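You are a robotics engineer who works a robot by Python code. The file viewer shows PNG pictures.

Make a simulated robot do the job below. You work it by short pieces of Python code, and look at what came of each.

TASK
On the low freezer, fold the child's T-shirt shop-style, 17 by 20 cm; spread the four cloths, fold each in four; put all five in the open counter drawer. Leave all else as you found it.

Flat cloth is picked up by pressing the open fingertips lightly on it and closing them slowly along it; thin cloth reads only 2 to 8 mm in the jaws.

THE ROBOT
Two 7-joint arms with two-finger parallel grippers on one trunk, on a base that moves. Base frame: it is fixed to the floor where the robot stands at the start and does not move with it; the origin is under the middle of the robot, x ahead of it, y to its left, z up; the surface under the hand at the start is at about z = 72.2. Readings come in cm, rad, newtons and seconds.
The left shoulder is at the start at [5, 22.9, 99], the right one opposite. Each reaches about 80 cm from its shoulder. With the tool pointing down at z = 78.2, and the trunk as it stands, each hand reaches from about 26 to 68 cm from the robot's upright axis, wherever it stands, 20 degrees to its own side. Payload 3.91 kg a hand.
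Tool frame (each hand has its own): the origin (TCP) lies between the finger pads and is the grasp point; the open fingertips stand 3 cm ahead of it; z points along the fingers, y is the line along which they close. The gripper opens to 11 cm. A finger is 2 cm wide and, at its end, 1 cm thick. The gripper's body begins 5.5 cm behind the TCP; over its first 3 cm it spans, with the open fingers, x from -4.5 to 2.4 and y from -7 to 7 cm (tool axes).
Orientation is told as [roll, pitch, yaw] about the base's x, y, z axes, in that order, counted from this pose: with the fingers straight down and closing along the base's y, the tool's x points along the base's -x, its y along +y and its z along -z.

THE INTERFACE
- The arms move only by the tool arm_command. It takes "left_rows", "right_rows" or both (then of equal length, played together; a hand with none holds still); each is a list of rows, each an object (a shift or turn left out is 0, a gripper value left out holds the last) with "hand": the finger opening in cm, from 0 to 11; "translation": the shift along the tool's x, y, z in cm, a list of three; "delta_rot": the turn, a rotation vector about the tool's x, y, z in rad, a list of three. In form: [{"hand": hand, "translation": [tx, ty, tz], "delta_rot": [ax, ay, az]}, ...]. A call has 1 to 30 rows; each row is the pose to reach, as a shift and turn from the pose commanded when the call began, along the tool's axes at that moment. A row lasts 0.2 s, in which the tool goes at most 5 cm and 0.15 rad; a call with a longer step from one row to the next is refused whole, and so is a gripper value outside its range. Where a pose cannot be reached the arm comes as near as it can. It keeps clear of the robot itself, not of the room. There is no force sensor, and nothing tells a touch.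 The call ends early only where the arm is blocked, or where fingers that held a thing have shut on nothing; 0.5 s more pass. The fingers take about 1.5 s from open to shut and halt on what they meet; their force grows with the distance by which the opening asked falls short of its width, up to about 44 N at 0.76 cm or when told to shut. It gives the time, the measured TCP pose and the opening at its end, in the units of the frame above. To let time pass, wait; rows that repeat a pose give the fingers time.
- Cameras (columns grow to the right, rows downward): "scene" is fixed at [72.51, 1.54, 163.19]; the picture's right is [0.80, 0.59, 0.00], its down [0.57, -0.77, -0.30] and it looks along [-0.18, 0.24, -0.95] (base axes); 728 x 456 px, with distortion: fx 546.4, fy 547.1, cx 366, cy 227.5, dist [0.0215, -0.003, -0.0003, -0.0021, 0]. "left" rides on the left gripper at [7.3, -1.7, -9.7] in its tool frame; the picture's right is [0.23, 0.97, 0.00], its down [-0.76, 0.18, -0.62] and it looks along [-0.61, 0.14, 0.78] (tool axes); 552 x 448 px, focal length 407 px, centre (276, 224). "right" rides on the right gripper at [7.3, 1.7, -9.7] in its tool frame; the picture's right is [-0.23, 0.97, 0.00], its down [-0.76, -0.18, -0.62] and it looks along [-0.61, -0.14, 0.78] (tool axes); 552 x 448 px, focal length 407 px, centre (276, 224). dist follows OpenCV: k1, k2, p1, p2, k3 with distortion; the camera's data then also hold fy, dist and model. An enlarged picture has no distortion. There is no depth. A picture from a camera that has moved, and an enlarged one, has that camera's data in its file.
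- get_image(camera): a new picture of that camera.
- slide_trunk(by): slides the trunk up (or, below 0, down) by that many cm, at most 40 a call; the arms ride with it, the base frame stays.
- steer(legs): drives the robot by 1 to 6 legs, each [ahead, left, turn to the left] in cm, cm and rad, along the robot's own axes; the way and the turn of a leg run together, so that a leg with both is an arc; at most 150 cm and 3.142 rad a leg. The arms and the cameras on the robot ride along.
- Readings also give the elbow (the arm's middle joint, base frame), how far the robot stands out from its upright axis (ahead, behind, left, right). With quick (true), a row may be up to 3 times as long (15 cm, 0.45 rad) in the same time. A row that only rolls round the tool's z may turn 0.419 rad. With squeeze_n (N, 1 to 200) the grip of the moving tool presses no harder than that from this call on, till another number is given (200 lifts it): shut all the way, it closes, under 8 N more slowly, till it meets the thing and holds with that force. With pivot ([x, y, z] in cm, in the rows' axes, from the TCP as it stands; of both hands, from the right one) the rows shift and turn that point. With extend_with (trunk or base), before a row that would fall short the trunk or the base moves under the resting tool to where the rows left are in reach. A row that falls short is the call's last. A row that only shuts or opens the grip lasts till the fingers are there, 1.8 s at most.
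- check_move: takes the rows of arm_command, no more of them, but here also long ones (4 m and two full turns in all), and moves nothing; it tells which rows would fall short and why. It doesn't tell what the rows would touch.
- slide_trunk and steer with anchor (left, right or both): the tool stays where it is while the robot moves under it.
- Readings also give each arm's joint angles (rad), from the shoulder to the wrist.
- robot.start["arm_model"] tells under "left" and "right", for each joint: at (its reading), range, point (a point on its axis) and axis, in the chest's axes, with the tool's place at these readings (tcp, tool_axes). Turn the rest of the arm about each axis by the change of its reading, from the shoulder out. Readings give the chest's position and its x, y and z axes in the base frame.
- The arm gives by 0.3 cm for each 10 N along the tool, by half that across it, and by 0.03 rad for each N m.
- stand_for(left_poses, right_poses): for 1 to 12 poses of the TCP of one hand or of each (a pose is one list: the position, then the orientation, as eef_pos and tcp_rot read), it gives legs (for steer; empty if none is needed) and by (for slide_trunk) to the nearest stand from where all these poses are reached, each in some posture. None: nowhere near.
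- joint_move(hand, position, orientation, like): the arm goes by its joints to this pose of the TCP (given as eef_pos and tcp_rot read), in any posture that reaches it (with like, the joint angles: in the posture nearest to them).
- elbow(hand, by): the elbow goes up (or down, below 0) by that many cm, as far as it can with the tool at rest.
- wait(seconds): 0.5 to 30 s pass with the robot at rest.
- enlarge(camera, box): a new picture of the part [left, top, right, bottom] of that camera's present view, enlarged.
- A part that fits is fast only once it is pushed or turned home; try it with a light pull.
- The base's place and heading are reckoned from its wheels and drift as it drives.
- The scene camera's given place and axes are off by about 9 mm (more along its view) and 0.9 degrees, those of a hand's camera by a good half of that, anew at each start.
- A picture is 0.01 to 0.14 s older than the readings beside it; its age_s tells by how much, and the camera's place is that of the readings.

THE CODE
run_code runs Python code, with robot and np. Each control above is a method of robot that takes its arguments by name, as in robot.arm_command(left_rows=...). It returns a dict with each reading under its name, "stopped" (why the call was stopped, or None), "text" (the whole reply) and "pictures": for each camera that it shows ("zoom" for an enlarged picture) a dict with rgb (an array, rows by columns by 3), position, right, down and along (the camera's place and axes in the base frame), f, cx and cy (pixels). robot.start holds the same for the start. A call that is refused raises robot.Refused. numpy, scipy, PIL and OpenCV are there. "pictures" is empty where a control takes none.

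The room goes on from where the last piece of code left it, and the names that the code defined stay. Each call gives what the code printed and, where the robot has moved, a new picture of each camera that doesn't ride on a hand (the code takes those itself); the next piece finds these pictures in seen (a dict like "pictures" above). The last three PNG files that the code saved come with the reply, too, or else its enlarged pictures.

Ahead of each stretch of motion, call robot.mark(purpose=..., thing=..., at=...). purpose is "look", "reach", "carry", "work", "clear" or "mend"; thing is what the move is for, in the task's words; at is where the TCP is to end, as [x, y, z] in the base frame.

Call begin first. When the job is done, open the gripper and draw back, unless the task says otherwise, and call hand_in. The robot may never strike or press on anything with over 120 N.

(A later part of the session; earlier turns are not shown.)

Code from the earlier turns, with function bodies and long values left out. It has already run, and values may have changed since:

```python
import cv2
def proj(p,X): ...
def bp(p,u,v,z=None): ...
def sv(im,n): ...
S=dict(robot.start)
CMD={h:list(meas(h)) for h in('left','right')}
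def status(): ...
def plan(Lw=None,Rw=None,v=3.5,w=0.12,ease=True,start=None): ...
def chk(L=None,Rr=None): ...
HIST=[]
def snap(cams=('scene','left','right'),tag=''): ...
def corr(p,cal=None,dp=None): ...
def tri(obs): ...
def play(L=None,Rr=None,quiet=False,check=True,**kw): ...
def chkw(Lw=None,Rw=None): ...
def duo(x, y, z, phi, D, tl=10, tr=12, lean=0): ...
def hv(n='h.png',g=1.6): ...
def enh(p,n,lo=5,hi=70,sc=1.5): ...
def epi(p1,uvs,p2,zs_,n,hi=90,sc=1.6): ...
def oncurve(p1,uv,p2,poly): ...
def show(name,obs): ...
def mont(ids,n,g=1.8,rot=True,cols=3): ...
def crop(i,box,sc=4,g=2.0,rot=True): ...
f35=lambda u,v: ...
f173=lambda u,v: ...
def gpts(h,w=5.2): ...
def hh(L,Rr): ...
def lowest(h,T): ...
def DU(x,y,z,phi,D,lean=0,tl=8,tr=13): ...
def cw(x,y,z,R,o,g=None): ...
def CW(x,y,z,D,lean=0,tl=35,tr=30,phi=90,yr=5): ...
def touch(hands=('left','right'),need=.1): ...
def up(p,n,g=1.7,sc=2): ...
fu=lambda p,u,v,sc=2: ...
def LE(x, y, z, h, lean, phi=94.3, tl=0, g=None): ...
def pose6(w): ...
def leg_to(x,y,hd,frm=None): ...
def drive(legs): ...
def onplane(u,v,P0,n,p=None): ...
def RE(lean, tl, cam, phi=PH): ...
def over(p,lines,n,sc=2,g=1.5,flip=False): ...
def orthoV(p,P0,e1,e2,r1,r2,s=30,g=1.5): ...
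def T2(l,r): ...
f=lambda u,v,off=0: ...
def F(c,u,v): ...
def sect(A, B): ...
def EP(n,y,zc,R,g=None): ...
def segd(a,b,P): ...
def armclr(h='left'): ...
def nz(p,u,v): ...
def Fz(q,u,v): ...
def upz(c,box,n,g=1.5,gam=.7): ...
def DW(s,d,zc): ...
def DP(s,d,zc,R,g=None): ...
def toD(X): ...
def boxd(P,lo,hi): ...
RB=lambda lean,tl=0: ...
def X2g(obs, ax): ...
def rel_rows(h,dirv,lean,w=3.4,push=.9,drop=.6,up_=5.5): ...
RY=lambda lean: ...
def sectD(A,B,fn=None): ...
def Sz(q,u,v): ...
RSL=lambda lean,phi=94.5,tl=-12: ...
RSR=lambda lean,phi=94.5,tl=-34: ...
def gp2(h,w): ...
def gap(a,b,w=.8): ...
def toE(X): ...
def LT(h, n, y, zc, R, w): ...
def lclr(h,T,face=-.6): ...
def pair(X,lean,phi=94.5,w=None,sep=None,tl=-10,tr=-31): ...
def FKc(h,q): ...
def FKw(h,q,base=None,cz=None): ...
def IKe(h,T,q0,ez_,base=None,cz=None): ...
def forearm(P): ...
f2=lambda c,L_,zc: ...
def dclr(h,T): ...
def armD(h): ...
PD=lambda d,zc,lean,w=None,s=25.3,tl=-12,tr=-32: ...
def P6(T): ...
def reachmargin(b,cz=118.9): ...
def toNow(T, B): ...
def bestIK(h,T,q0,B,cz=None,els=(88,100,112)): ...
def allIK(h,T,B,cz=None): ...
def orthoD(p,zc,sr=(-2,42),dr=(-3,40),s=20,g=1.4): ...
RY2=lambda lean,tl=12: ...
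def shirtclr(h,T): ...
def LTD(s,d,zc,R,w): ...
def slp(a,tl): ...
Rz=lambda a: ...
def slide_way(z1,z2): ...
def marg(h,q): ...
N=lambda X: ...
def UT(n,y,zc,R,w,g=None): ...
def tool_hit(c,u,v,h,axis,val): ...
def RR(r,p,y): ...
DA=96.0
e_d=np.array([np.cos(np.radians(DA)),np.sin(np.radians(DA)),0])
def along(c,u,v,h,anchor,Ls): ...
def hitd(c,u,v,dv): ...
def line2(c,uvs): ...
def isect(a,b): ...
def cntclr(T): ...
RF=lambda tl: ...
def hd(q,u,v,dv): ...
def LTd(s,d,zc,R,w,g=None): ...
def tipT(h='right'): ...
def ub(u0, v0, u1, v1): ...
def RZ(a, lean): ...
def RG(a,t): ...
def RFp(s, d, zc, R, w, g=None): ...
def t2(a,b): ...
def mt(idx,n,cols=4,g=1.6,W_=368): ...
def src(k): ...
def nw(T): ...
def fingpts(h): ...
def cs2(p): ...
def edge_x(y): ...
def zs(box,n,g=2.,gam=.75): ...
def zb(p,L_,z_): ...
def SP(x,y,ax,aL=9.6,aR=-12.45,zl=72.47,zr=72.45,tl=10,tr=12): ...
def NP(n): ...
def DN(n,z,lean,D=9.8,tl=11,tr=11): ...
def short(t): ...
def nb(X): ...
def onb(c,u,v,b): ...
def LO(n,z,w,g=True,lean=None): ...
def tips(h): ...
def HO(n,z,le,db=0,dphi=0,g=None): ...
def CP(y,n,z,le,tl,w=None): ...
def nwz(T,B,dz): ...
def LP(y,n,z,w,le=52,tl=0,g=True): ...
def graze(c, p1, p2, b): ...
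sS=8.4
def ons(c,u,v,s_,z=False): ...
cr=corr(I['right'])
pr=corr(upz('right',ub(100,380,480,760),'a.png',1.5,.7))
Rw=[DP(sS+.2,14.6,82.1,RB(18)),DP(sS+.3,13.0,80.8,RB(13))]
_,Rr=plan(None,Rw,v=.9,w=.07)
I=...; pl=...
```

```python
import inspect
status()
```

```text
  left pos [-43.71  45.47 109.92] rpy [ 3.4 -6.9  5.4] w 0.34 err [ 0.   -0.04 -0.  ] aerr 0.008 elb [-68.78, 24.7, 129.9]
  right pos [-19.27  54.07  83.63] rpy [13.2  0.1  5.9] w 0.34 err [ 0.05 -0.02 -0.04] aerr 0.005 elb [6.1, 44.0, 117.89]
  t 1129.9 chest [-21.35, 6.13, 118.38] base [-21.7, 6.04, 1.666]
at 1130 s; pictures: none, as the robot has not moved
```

```python
P=snap()
up(P['right'],'a.png'); up(P['left'],'b.png'); sv(cv2.resize(P['scene']['rgb'],None,fx=2,fy=2,interpolation=cv2.INTER_CUBIC),'c.png')
```

```text
at 1130 s; pictures: a.png, b.png, c.png
```

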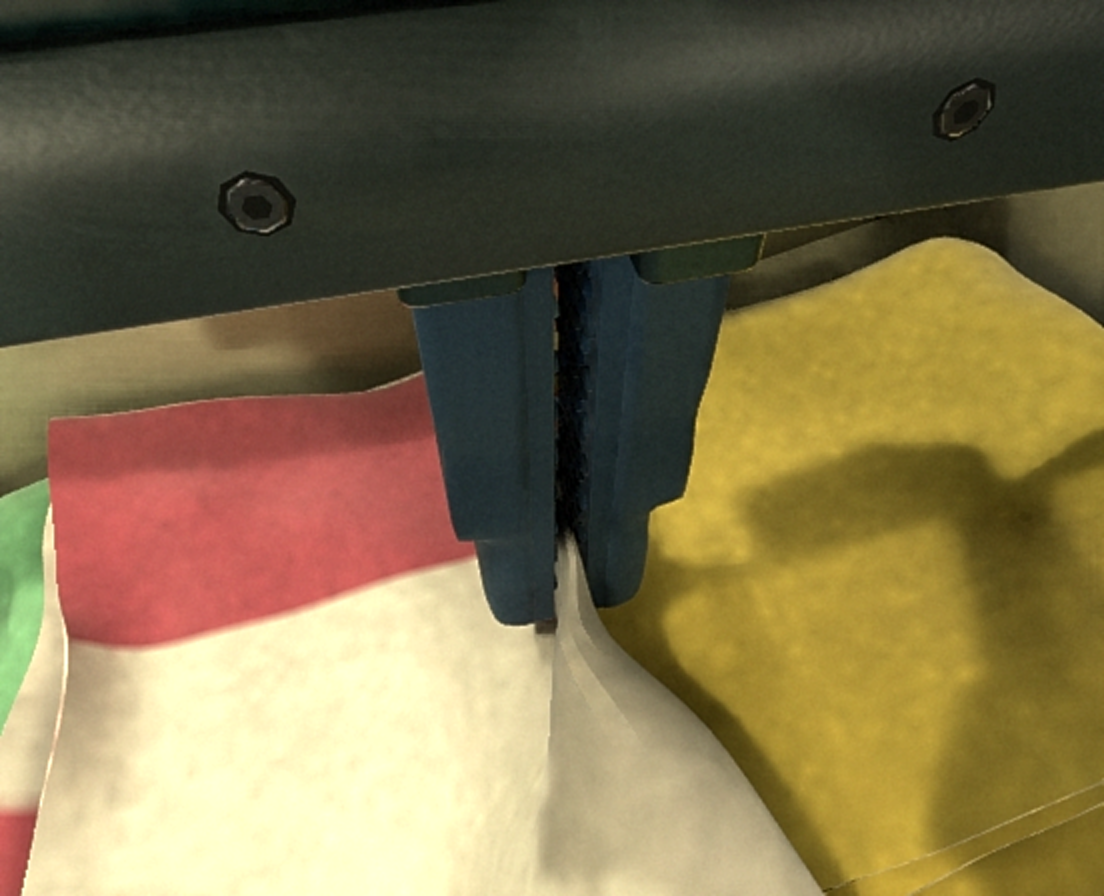

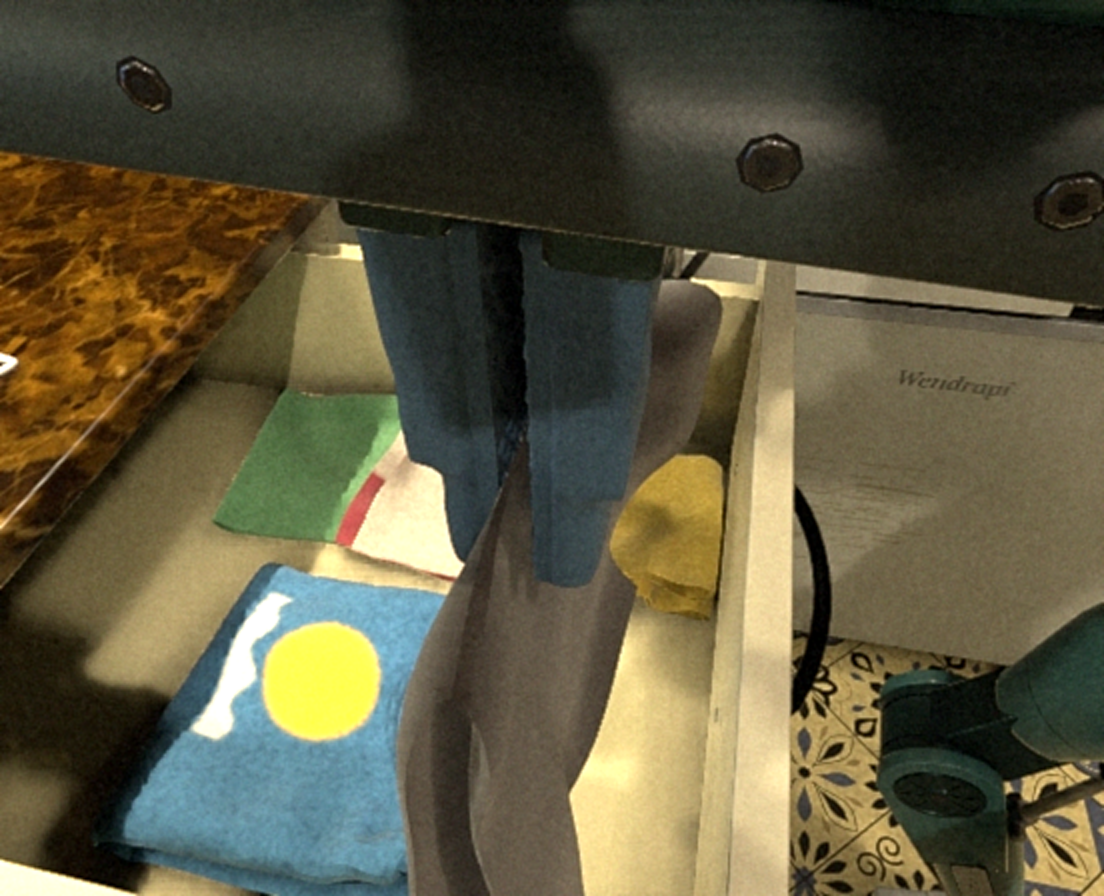

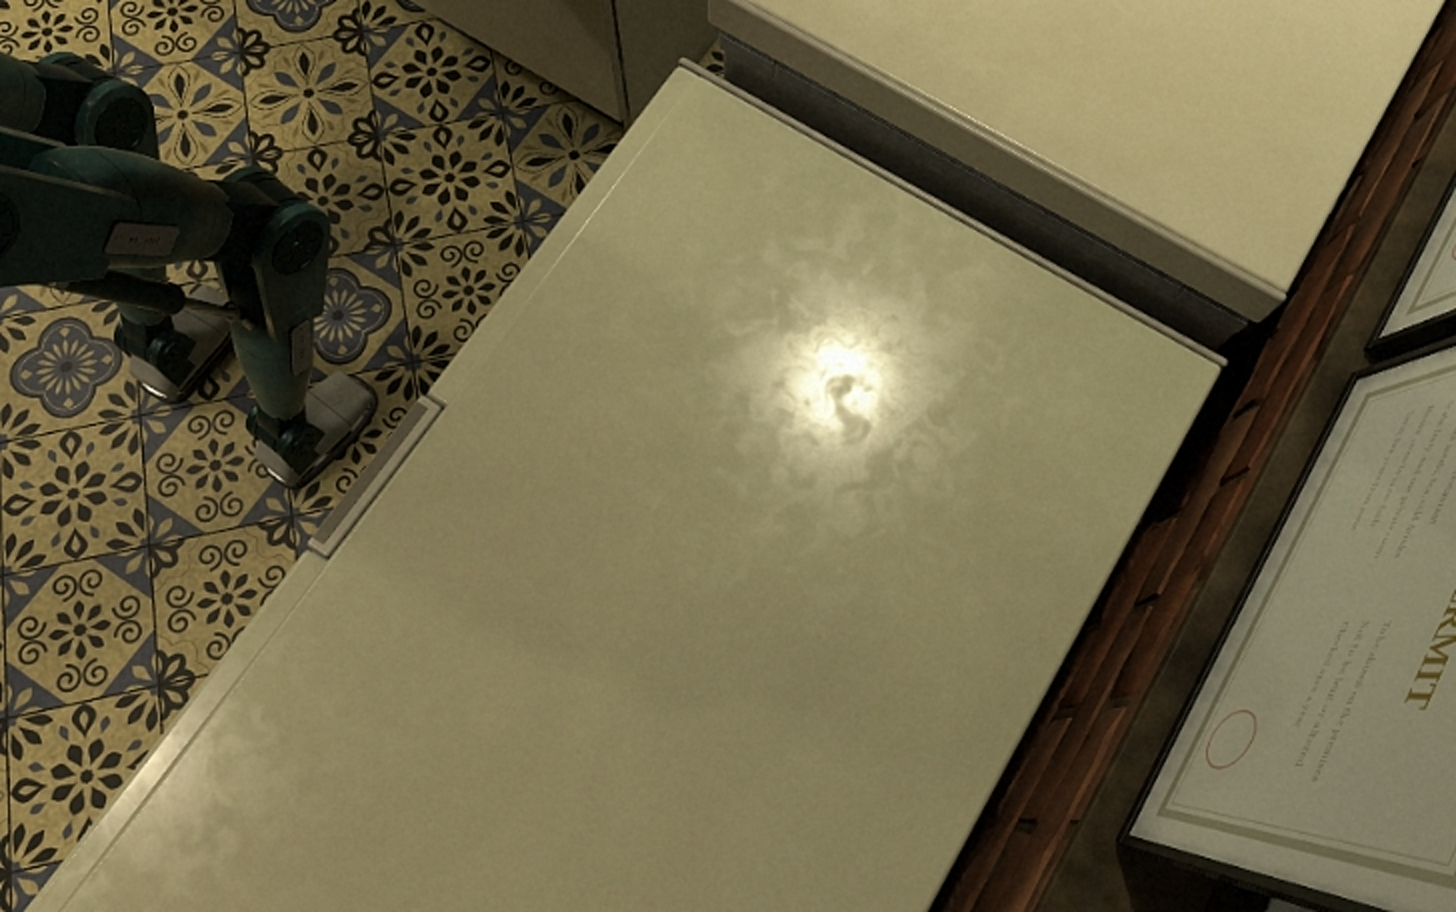

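```python
z1=upz('left',ub((300,420,500,600)),'a.png',1.3,.8)
z2=upz('right',ub((0,380,640,896)),'b.png',1.1,.9)
```

```text
Traceback (most recent call last):
  File "code551", line 1, in <module>
    z1=upz('left',ub((300,420,500,600)),'a.png',1.3,.8)
                  ~~^^^^^^^^^^^^^^^^^^^
TypeError: ub() missing 3 required positional arguments: 'v0', 'u1', and 'v1'
at 1130 s; pictures: none, as the robot has not moved
```

```python
z1=upz('left',ub(300,420,500,600),'a.png',1.3,.8)
z2=upz('right',ub(0,380,640,896),'b.png',1.1,.9)
```

```text
Traceback (most recent call last):
  File "code552", line 2, in <module>
    z2=upz('right',ub(0,380,640,896),'b.png',1.1,.9)
  File "code245", line 2, in upz
    p=ez(c,box); im=np.clip((p['rgb'][::-1,::-1]/255.)**gam*255*g,0,255).astype(np.uint8); sv(cv2.resize(im,None,fx=2,fy=2,interpolation=cv2.INTER_CUBIC),n); return p
  File "code12", line 12, in ez
    p=dict(robot.enlarge(camera=c,box=[int(b) for b in box])['pictures']['zoom']); p['cam']=c
           ~~~~~~~~~~~~~^^^^^^^^^^^^^^^^^^^^^^^^^^^^^^^^^^^^
Refused: -1 is not a number from 0 to 448
at 1130 s; pictures: a.png
```

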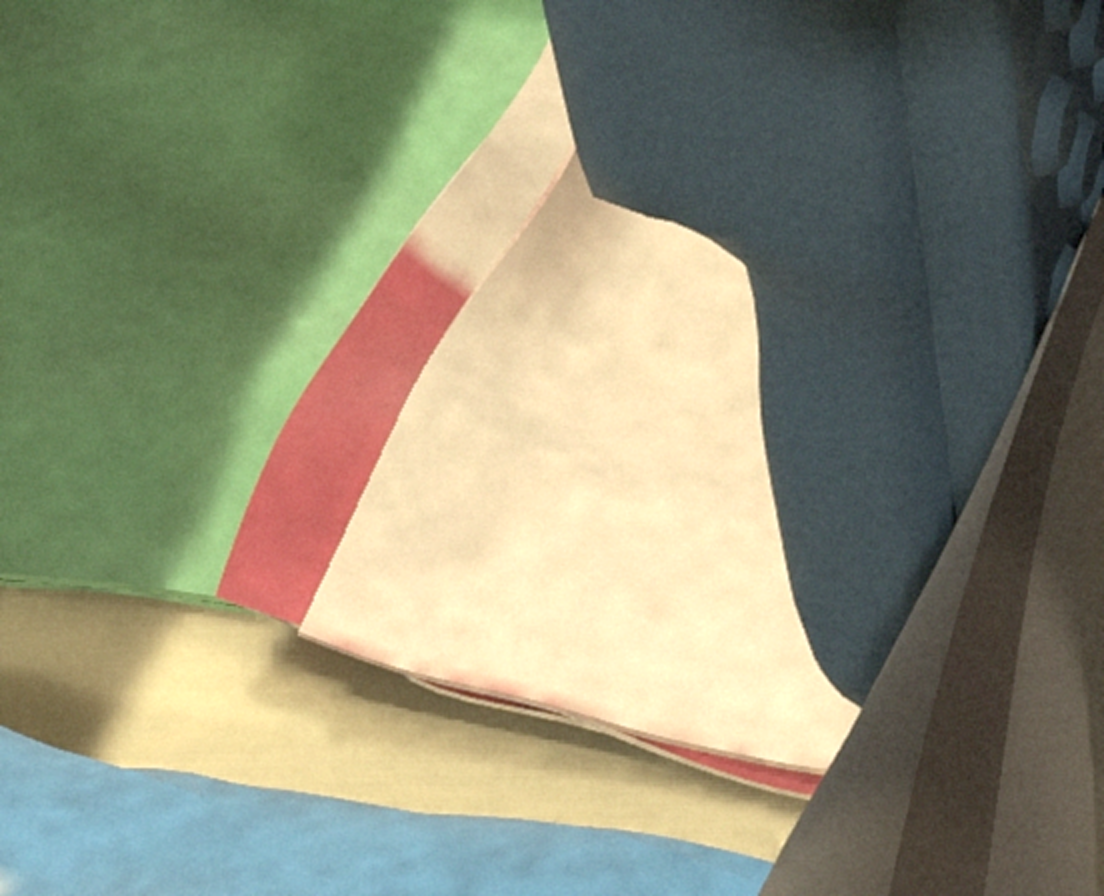

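```python
z1=upz('left',ub(325,510,425,590),'a.png',1.2,.9)
z2=upz('right',ub(2,400,600,890),'b.png',1.1,1.0)
z3=upz('right',ub(460,480,960,890),'c.png',1.3,.8)
```

```text
at 1130 s; pictures: a.png, b.png, c.png
```

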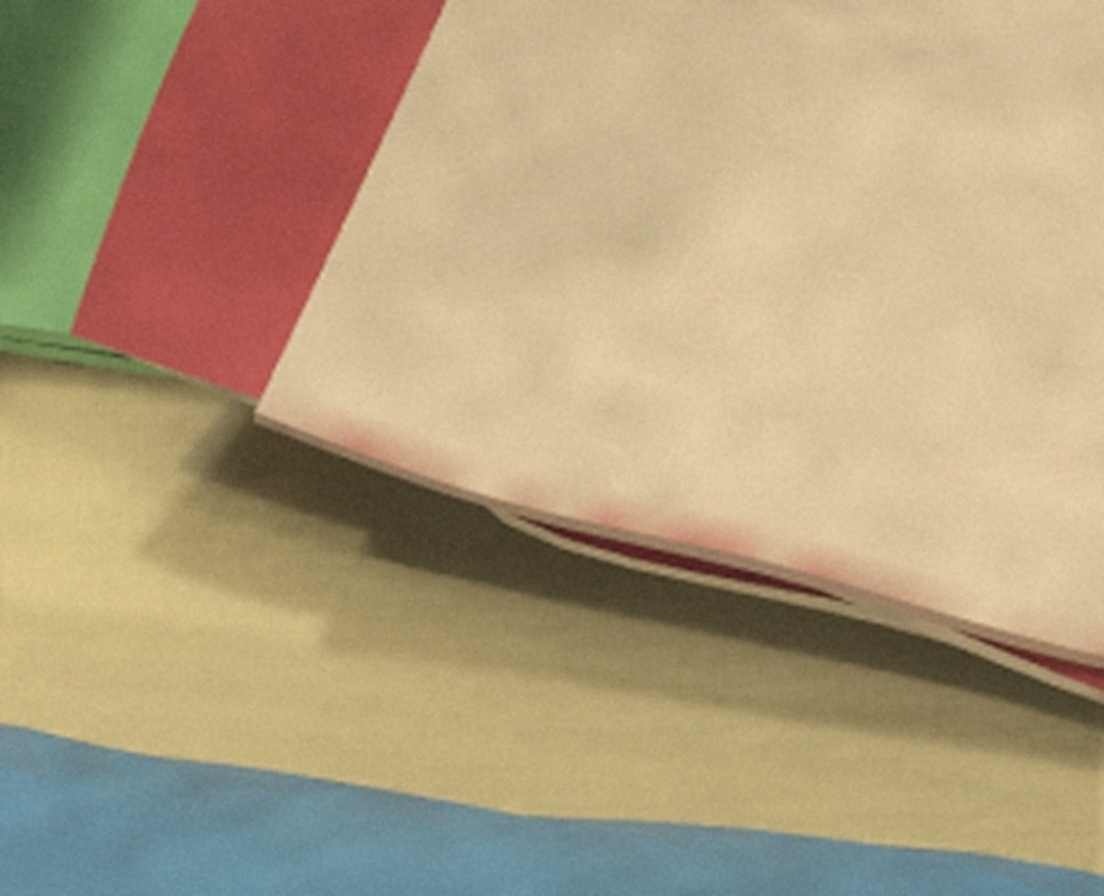

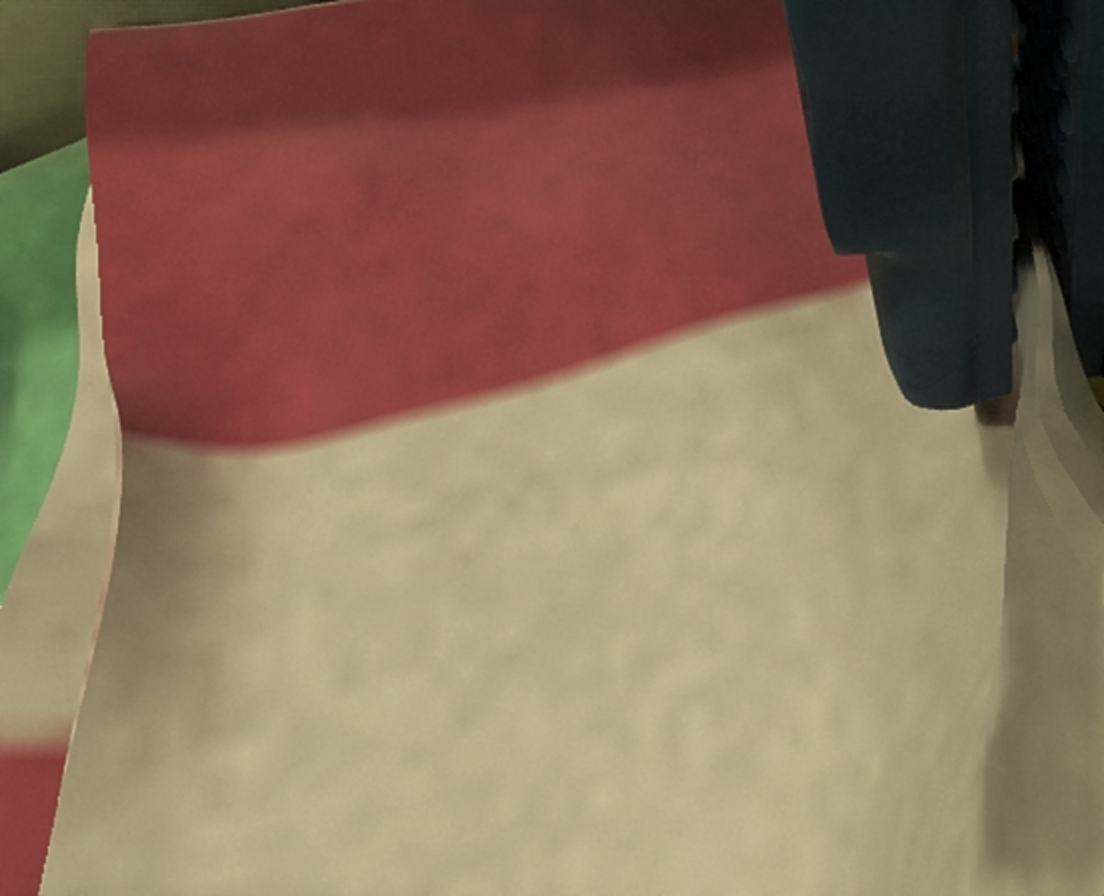

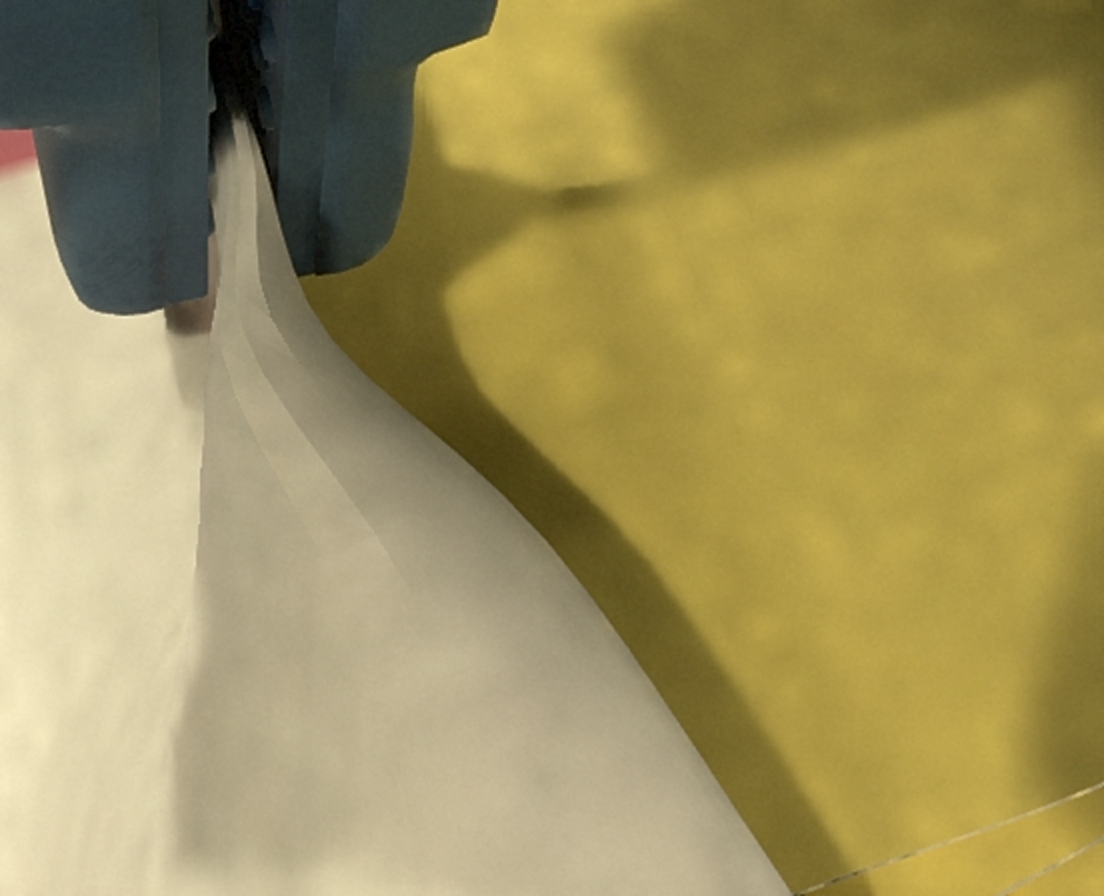

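```python
T=rel_rows('right',-e_d,13,w=3.0,push=.9,drop=.5)
print(dclr('right',T)); print(shirtclr('right',T)); print([np.round(toD(t[0]+3*t[1][:,2]),1).tolist() for t in T])
print(tipT('right'),armD('right'))
print(chk(None,T))
```

```text
[[ 1.8  4.  19.  10.7  2. ]
 [ 1.3  4.  19.  11.2  2.1]
 [ 0.6  4.  19.1 11.9  2.1]
 [ 0.3  4.  19.1 12.5  2.2]
 [ 0.   4.  19.1 12.9  2.5]
 [ 0.   4.  19.3 13.2  3.7]
 [ 0.   4.  19.6 13.4  5.5]
 [ 0.9  4.7 20.3 13.4  7.6]]
[7.8 7.8 7.9 7.9 8.  8.2 8.6 9.6]
[[8.7, 12.8, 80.3], [8.7, 12.3, 80.4], [8.7, 11.5, 80.5], [8.7, 10.9, 80.6], [8.7, 10.4, 80.9], [8.7, 10.1, 82.1], [8.7, 9.9, 83.9], [8.7, 9.9, 86.0]]
[ 8.66 12.82 80.72] [12.3 14.6 30.9 21.1]
every row is in reach
at 1130 s; pictures: scene
```

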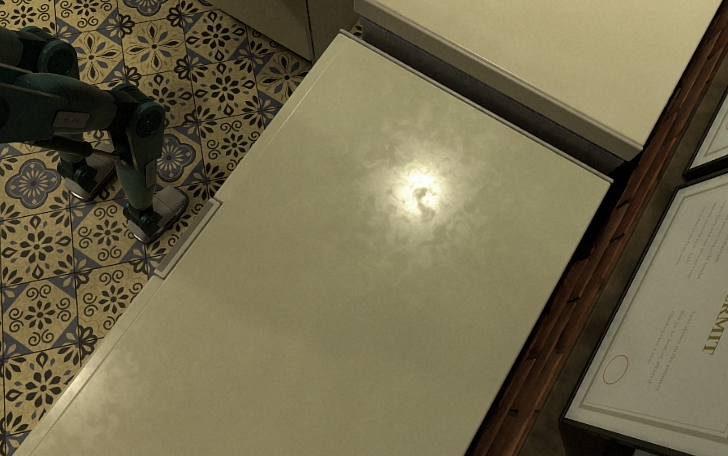

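```python
T=[DP(8.7,d_,z_,RB(l_),g_) for d_,z_,l_,g_ in[(12.85,80.3,11.5,None),(12.35,80.3,9,1.4),(11.6,80.35,6,2.4),(11.0,80.45,3.5,3.0),(10.55,80.8,2,3.0),(10.3,82.1,1,3.0),(10.3,84.2,1,3.0),(10.6,87.2,1,3.0),(11.3,90.7,1,3.0),(12.4,94,1,3.0),(13.6,96.3,1,3.0),(14.3,97.2,1,3.0)]]
print(dclr('right',T)); print(chk(None,T))
print(toD(CMD['left'][0]), toD(np.array(S['left_elbow'])), toD(np.array(S['right_elbow'])))
```

```text
[[ 2.2  4.  19.  10.4  2.1]
 [ 2.3  4.  19.1 10.5  2.1]
 [ 2.3  4.  19.1 10.8  2.2]
 [ 2.2  4.  19.1 10.9  2.4]
 [ 2.1  4.  19.1 11.1  2.8]
 [ 2.1  4.  19.3 11.1  4.2]
 [ 2.1  4.6 19.8 11.   6.3]
 [ 4.3  6.6 20.8 10.7  9.3]
 [ 6.7  7.5 22.5 10.5 12.8]
 [ 8.7  8.3 24.4 11.  16.1]
 [10.7  9.6 25.9 11.4 18.4]
 [11.7 10.2 26.5 10.9 19.3]]
every row is in reach
[ 33.85951456   6.34675974 109.92399841] [ 60.96304121 -11.72481306 129.9       ] [-15.52415766  -0.35763181 117.89      ]
at 1130 s; pictures: scene
```

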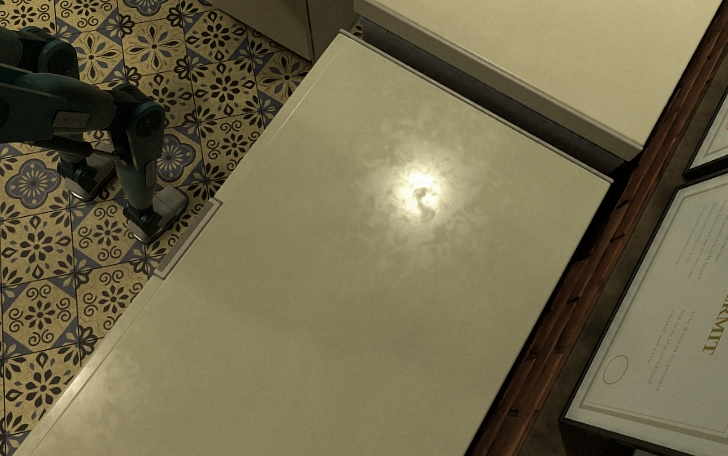

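```python
robot.mark(purpose='clear',thing='striped cloth',at=[float(x) for x in T[7][0]])
T1=[T[0],T[0]]+T[1:8]
play(None,T1)
P=snap(('left','right')); up(P['right'],'a.png',1.4); up(P['left'],'b.png')
```

```text
left pos [-43.68  45.48 109.95] rpy [ 3.4 -6.9  5.4] w 0.34 err [ 0.03 -0.03  0.03] aerr 0.008 elb [-68.69, 24.59, 130.2]
  right pos [-19.11  52.32  90.17] rpy [1.1 0.1 6.1] w 3.04 err [0.02 0.01 0.02] aerr 0.004 elb [7.31, 43.59, 121.09]
  t 1132.1 chest [-21.34, 6.13, 118.41] base [-21.7, 6.03, 1.666]
at 1132 s; pictures: scene, a.png, b.png
```

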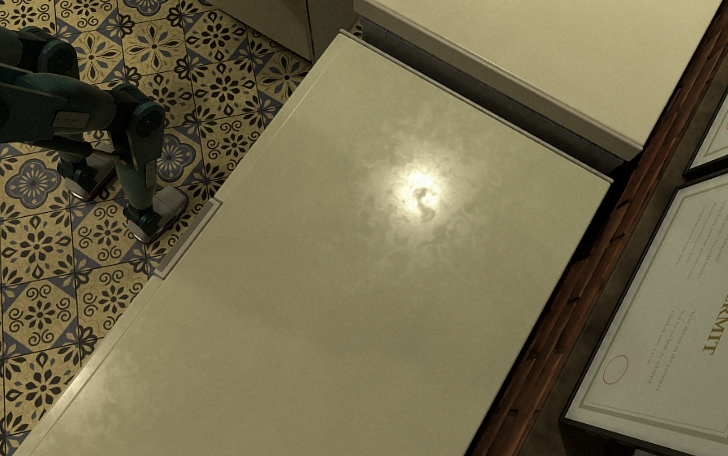

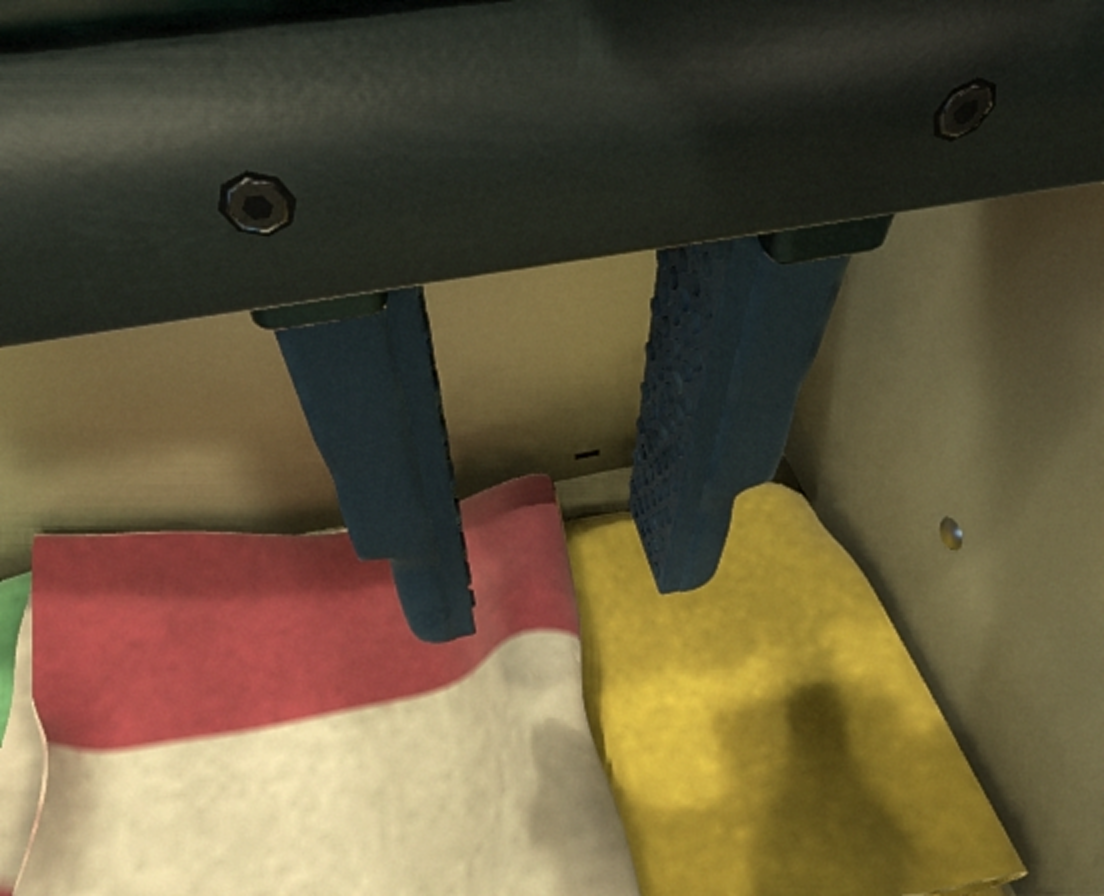

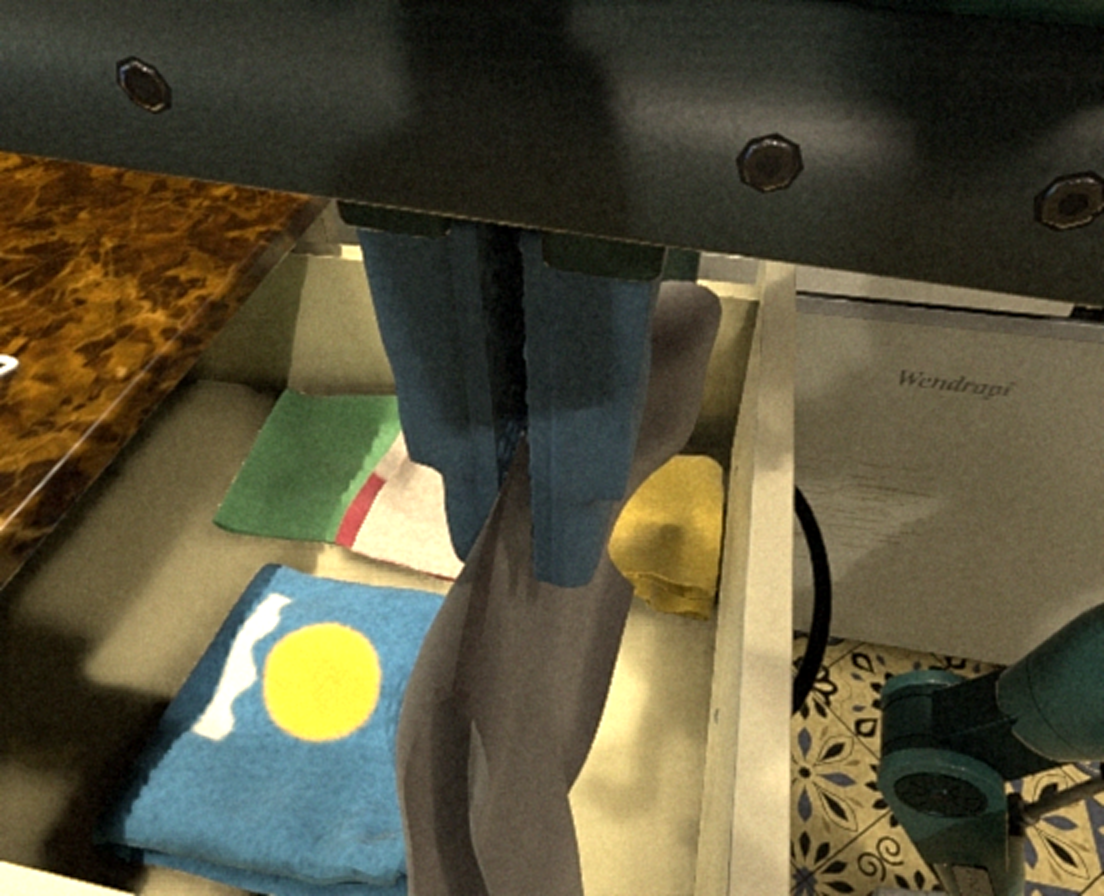

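```python
def RA(lean,tl,phi): return RE(lean,tl,'L',phi)
Rw=[DP(8.7,12,95,RA(1,0,DA+88),3.0),DP(6,16.5,100.5,RA(0,0,DA+65),1.8),DP(0,21.5,102,RA(-5,0,DA+30),1.0),DP(-6,24,102,RA(-10,0,DA),1.0)]
Lw=[DP(32,7,107,RA(4,7,DA+80)),DP(27,8,106,RA(7,7,DA+52)),DP(19,8.6,103,RA(12,7,DA+20)),DP(9,8.6,98,RA(16,7,DA))]
print(chkw(Lw,Rw))
print(dclr('right',Rw)); print(dclr('left',Lw))
print(S['right_joints'] if 'right_joints' in S else [k for k in S])
print([ (j['range']) for j in robot.start['arm_model']['right']['joints']] if 'joints' in robot.start['arm_model']['right'] else robot.start['arm_model']['right'].keys())
```

```text
every row is in reach
[[ 8.7  8.8 25.  11.9 17.1]
 [15.6 11.  31.1 10.4 22.6]
 [21.3 11.6 37.   7.6 24. ]
 [24.  12.3 43.2  6.5 23.8]]
[[15.5 34.9 16.9 22.3 28.9]
 [14.9 29.7 17.6 20.9 27.8]
 [12.4 21.5 20.5 19.5 24.6]
 [ 8.7 10.8 23.5 13.9 19.5]]
['stopped', 'text', 'time', 'left_eef_pos', 'left_tcp_rot', 'left_gripper_width', 'left_joint angles', 'left_elbow', 'right_eef_pos', 'right_tcp_rot', 'right_gripper_width', 'right_joint angles', 'right_elbow', 'trunk travel left (down, up)', 'robot x, y, heading', 'stands out', 'chest position', 'chest axes', 'pictures', 'arm_model', "left joints allow a turn about the tool's z of", "right joints allow a turn about the tool's z of", 'stopped in leg 1', 'right hand out of reach, approached as far as the arm can', 'cut short']
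dict_keys(['at', 'range', 'point', 'axis', 'slides', 'tcp', 'tool_axes'])
at 1132 s; pictures: scene
```

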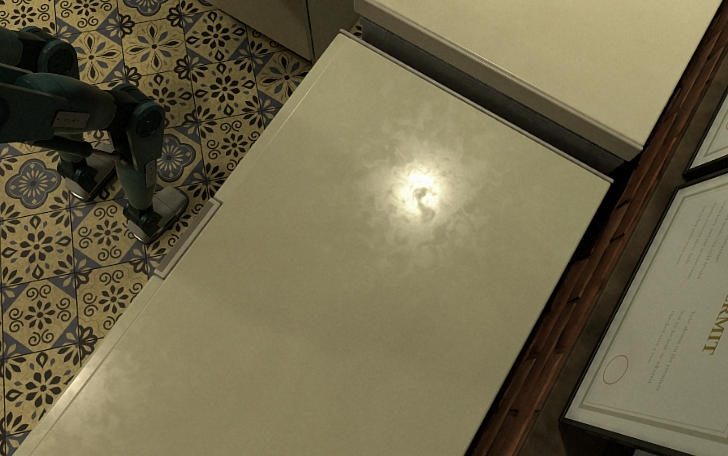

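```python
X=np.array([DW(-6,26,102),DW(-6,32,114),DW(-12,30,96),DW(0,35,96)])
c=[]
for i,p in enumerate(HIST):
    if p['cam']=='scene': continue
    dd=(X-p['position'])@p['along']
    if (dd<8).any(): continue
    uv=proj(p,X)
    ins=((uv[:,0]>0)&(uv[:,0]<552)&(uv[:,1]>0)&(uv[:,1]<300))
    if ins.sum()>=2: c.append((i,p['cam'],int(ins.sum()),np.round(p['base'],1).tolist(),np.round(dd.mean())))
print(len(c)); 
for x in c[-40:]: print(x)
print(robot.start['arm_model']['right']['range'], S['right_joint angles'], S['left_joint angles'])
```

```text
5
(444, 'right', 3, [-20.6, 5.9, 1.6], np.float64(26.0))
(578, 'right', 2, [-21.4, 6.0, 1.7], np.float64(28.0))
(657, 'right', 4, [-21.4, 6.0, 1.7], np.float64(43.0))
(661, 'right', 4, [-21.4, 6.0, 1.7], np.float64(43.0))
(772, 'right', 3, [-21.7, 6.0, 1.7], np.float64(31.0))
[[-1.15192, 2.96706], [-0.40143, 2.56563], [-2.56563, 2.56563], [0.03491, 2.51327], [-2.86234, 2.86234], [-2.00713, 2.00713], [-3.00197, 3.00197]] [1.689, 0.358, -2.023, 1.642, -1.499, 1.148, -0.332] [2.187, 0.867, -1.974, 1.983, 1.97, -1.365, -0.55]
at 1132 s; pictures: none, as the robot has not moved
```

```python
for i,n_ in((657,'a.png'),(772,'b.png')):
    p=dict(HIST[i]); im=p['rgb'].copy()
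    for u,v in proj(p,X): cv2.circle(im,(int(u),int(v)),3,(255,0,255),1)
    p['rgb']=im; up(p,n_,1.8)
```

```text
at 1132 s; pictures: a.png, b.png
```

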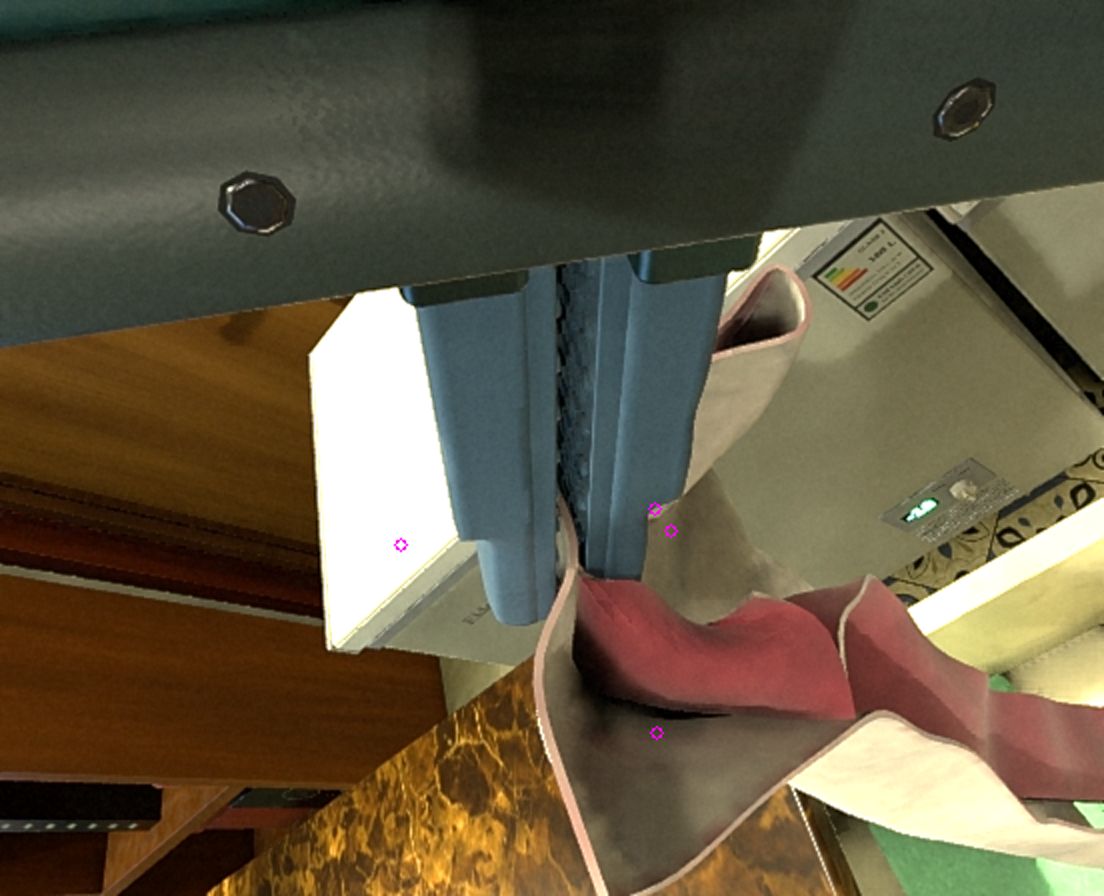

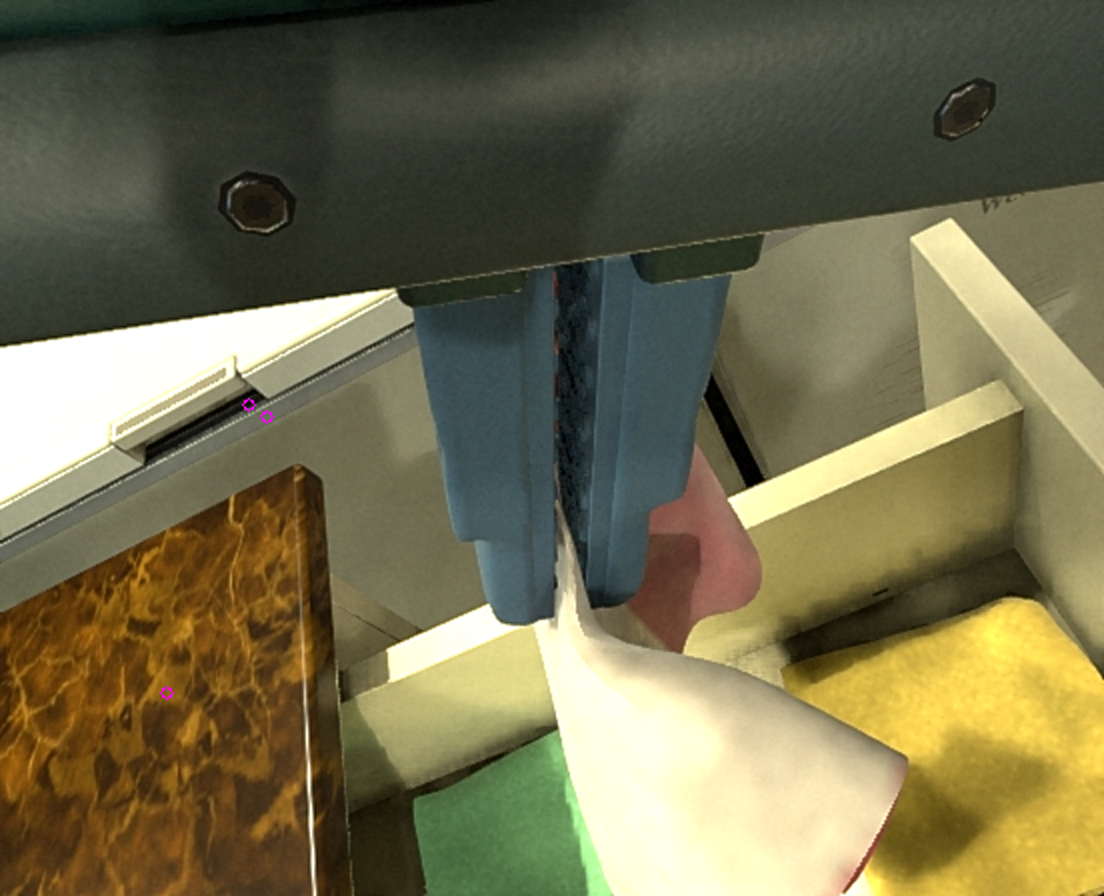

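```python
Lw=[DP(32,7,107,RA(4,7,DA+80)),DP(27,8,106,RA(7,7,DA+52)),DP(18,8.6,102.5,RA(12,7,DA+18)),DP(6.5,8.6,96.5,RA(16,7,DA))]
robot.mark(purpose='carry',thing='brown cloth',at=[float(x) for x in DP(15,8.6,81.3,RY2(35,7))[0]])
L,Rr=plan(Lw,Rw,v=3.0,w=.1)
print(len(L), min(np.linalg.norm(a[0]-b[0]) for a,b in zip(L,Rr)))
play(L,Rr)
print(armD('left'),armD('right'))
P=snap(('left','right')); up(P['right'],'a.png',1.6); up(P['left'],'b.png')
```

```text
21 21.176517816030824
  left pos [-17.58  50.87  99.26] rpy [ 16.2  -6.4 -85.9] w 0.34 err [ 0.   -0.01 -0.05] aerr 0.006 elb [-49.72, 39.38, 121.9]
  right pos [ -5.37  67.31 104.91] rpy [-10.1  -0.1 -84. ] w 1.04 err [0.04 0.03 0.  ] aerr 0.002 elb [12.41, 41.4, 125.3]
  t 1136.7 chest [-21.33, 6.15, 118.48] base [-21.7, 6.04, 1.666]
[27.4 29.8 30.7 27.3] [34.4 34.4 57.7 27.9]
at 1137 s; pictures: scene, a.png, b.png
```

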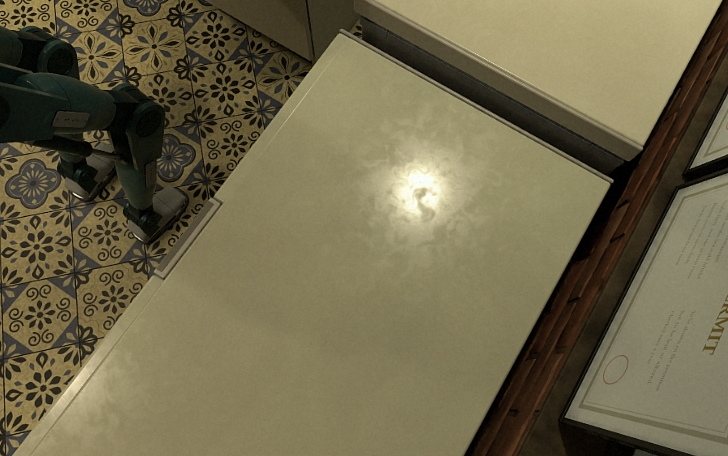

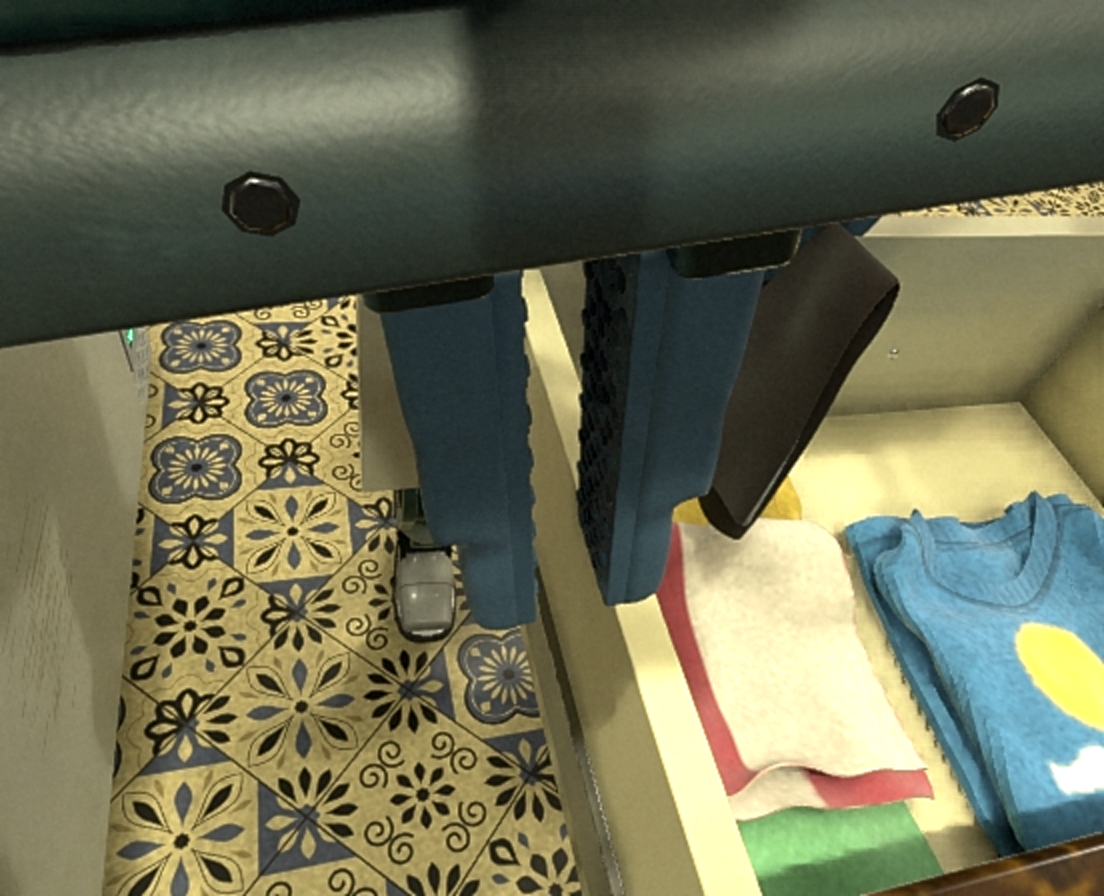

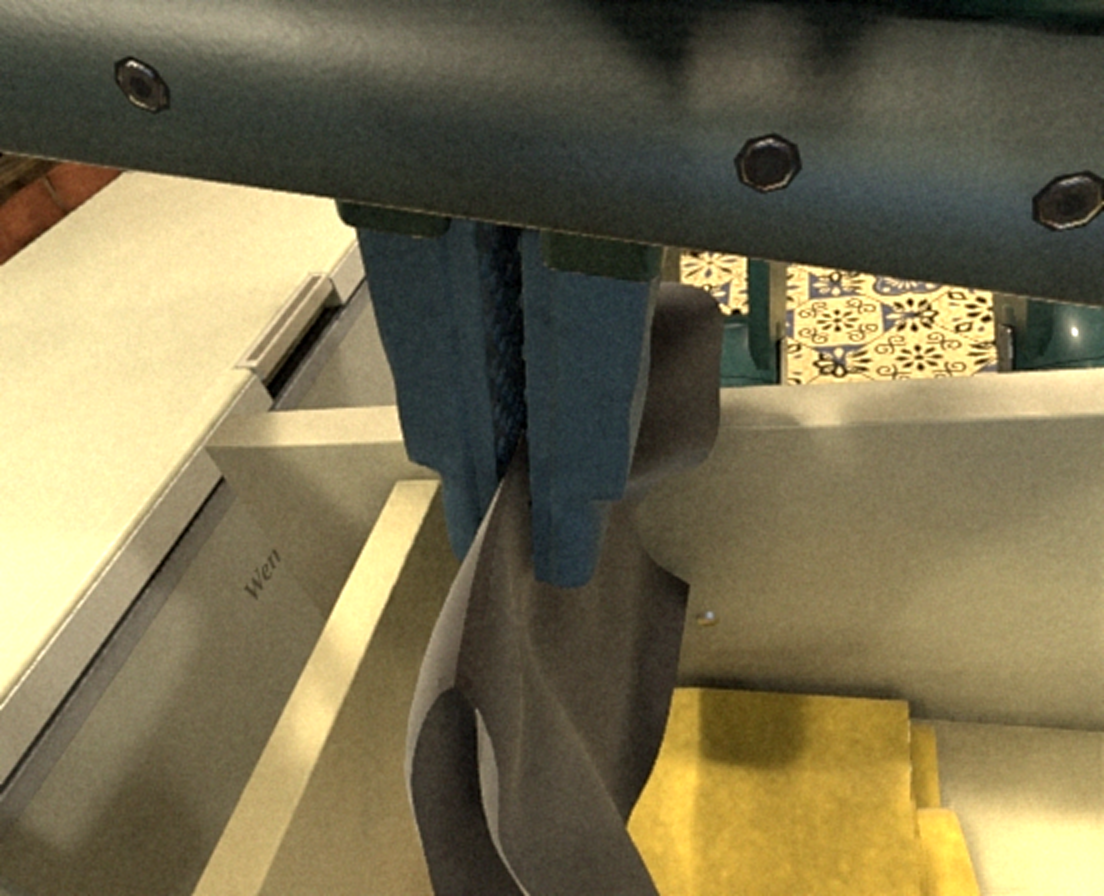

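```python
z1=upz('right',ub(600,210,1000,570),'a.png',2.0,.55)
z2=upz('left',ub(340,400,900,890),'b.png',1.5,.65)
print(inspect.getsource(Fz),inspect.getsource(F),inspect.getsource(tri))
pr=P['right']; pl=P['left']
def fl(c,X): 
    uv=proj(corr(c),np.array(X)); return np.round(np.c_[(551-uv[:,0])*2+.5,(447-uv[:,1])*2+.5]).tolist()
print(fl(pr,[DW(6,15,85),DW(6,2,85),DW(6,15,98),DW(3,15,80),DW(3,2,80),DW(15,15,80)]))
print(fl(pl,[DW(6,15,85),DW(6,2,85),DW(6,2,98),DW(6.5,2,96),DW(3,2,80),DW(15,2,80)]))
```

```text
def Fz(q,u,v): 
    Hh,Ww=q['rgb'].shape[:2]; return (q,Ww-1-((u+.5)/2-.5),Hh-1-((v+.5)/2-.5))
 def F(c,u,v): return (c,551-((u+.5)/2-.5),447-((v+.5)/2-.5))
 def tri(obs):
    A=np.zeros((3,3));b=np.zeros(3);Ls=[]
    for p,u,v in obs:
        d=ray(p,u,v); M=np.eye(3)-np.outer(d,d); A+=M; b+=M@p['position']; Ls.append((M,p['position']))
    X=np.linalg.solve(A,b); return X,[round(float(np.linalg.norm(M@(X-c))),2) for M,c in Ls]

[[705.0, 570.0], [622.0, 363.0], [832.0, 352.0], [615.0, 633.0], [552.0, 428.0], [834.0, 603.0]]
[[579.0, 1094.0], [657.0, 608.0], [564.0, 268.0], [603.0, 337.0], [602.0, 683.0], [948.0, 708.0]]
at 1137 s; pictures: a.png, b.png
```

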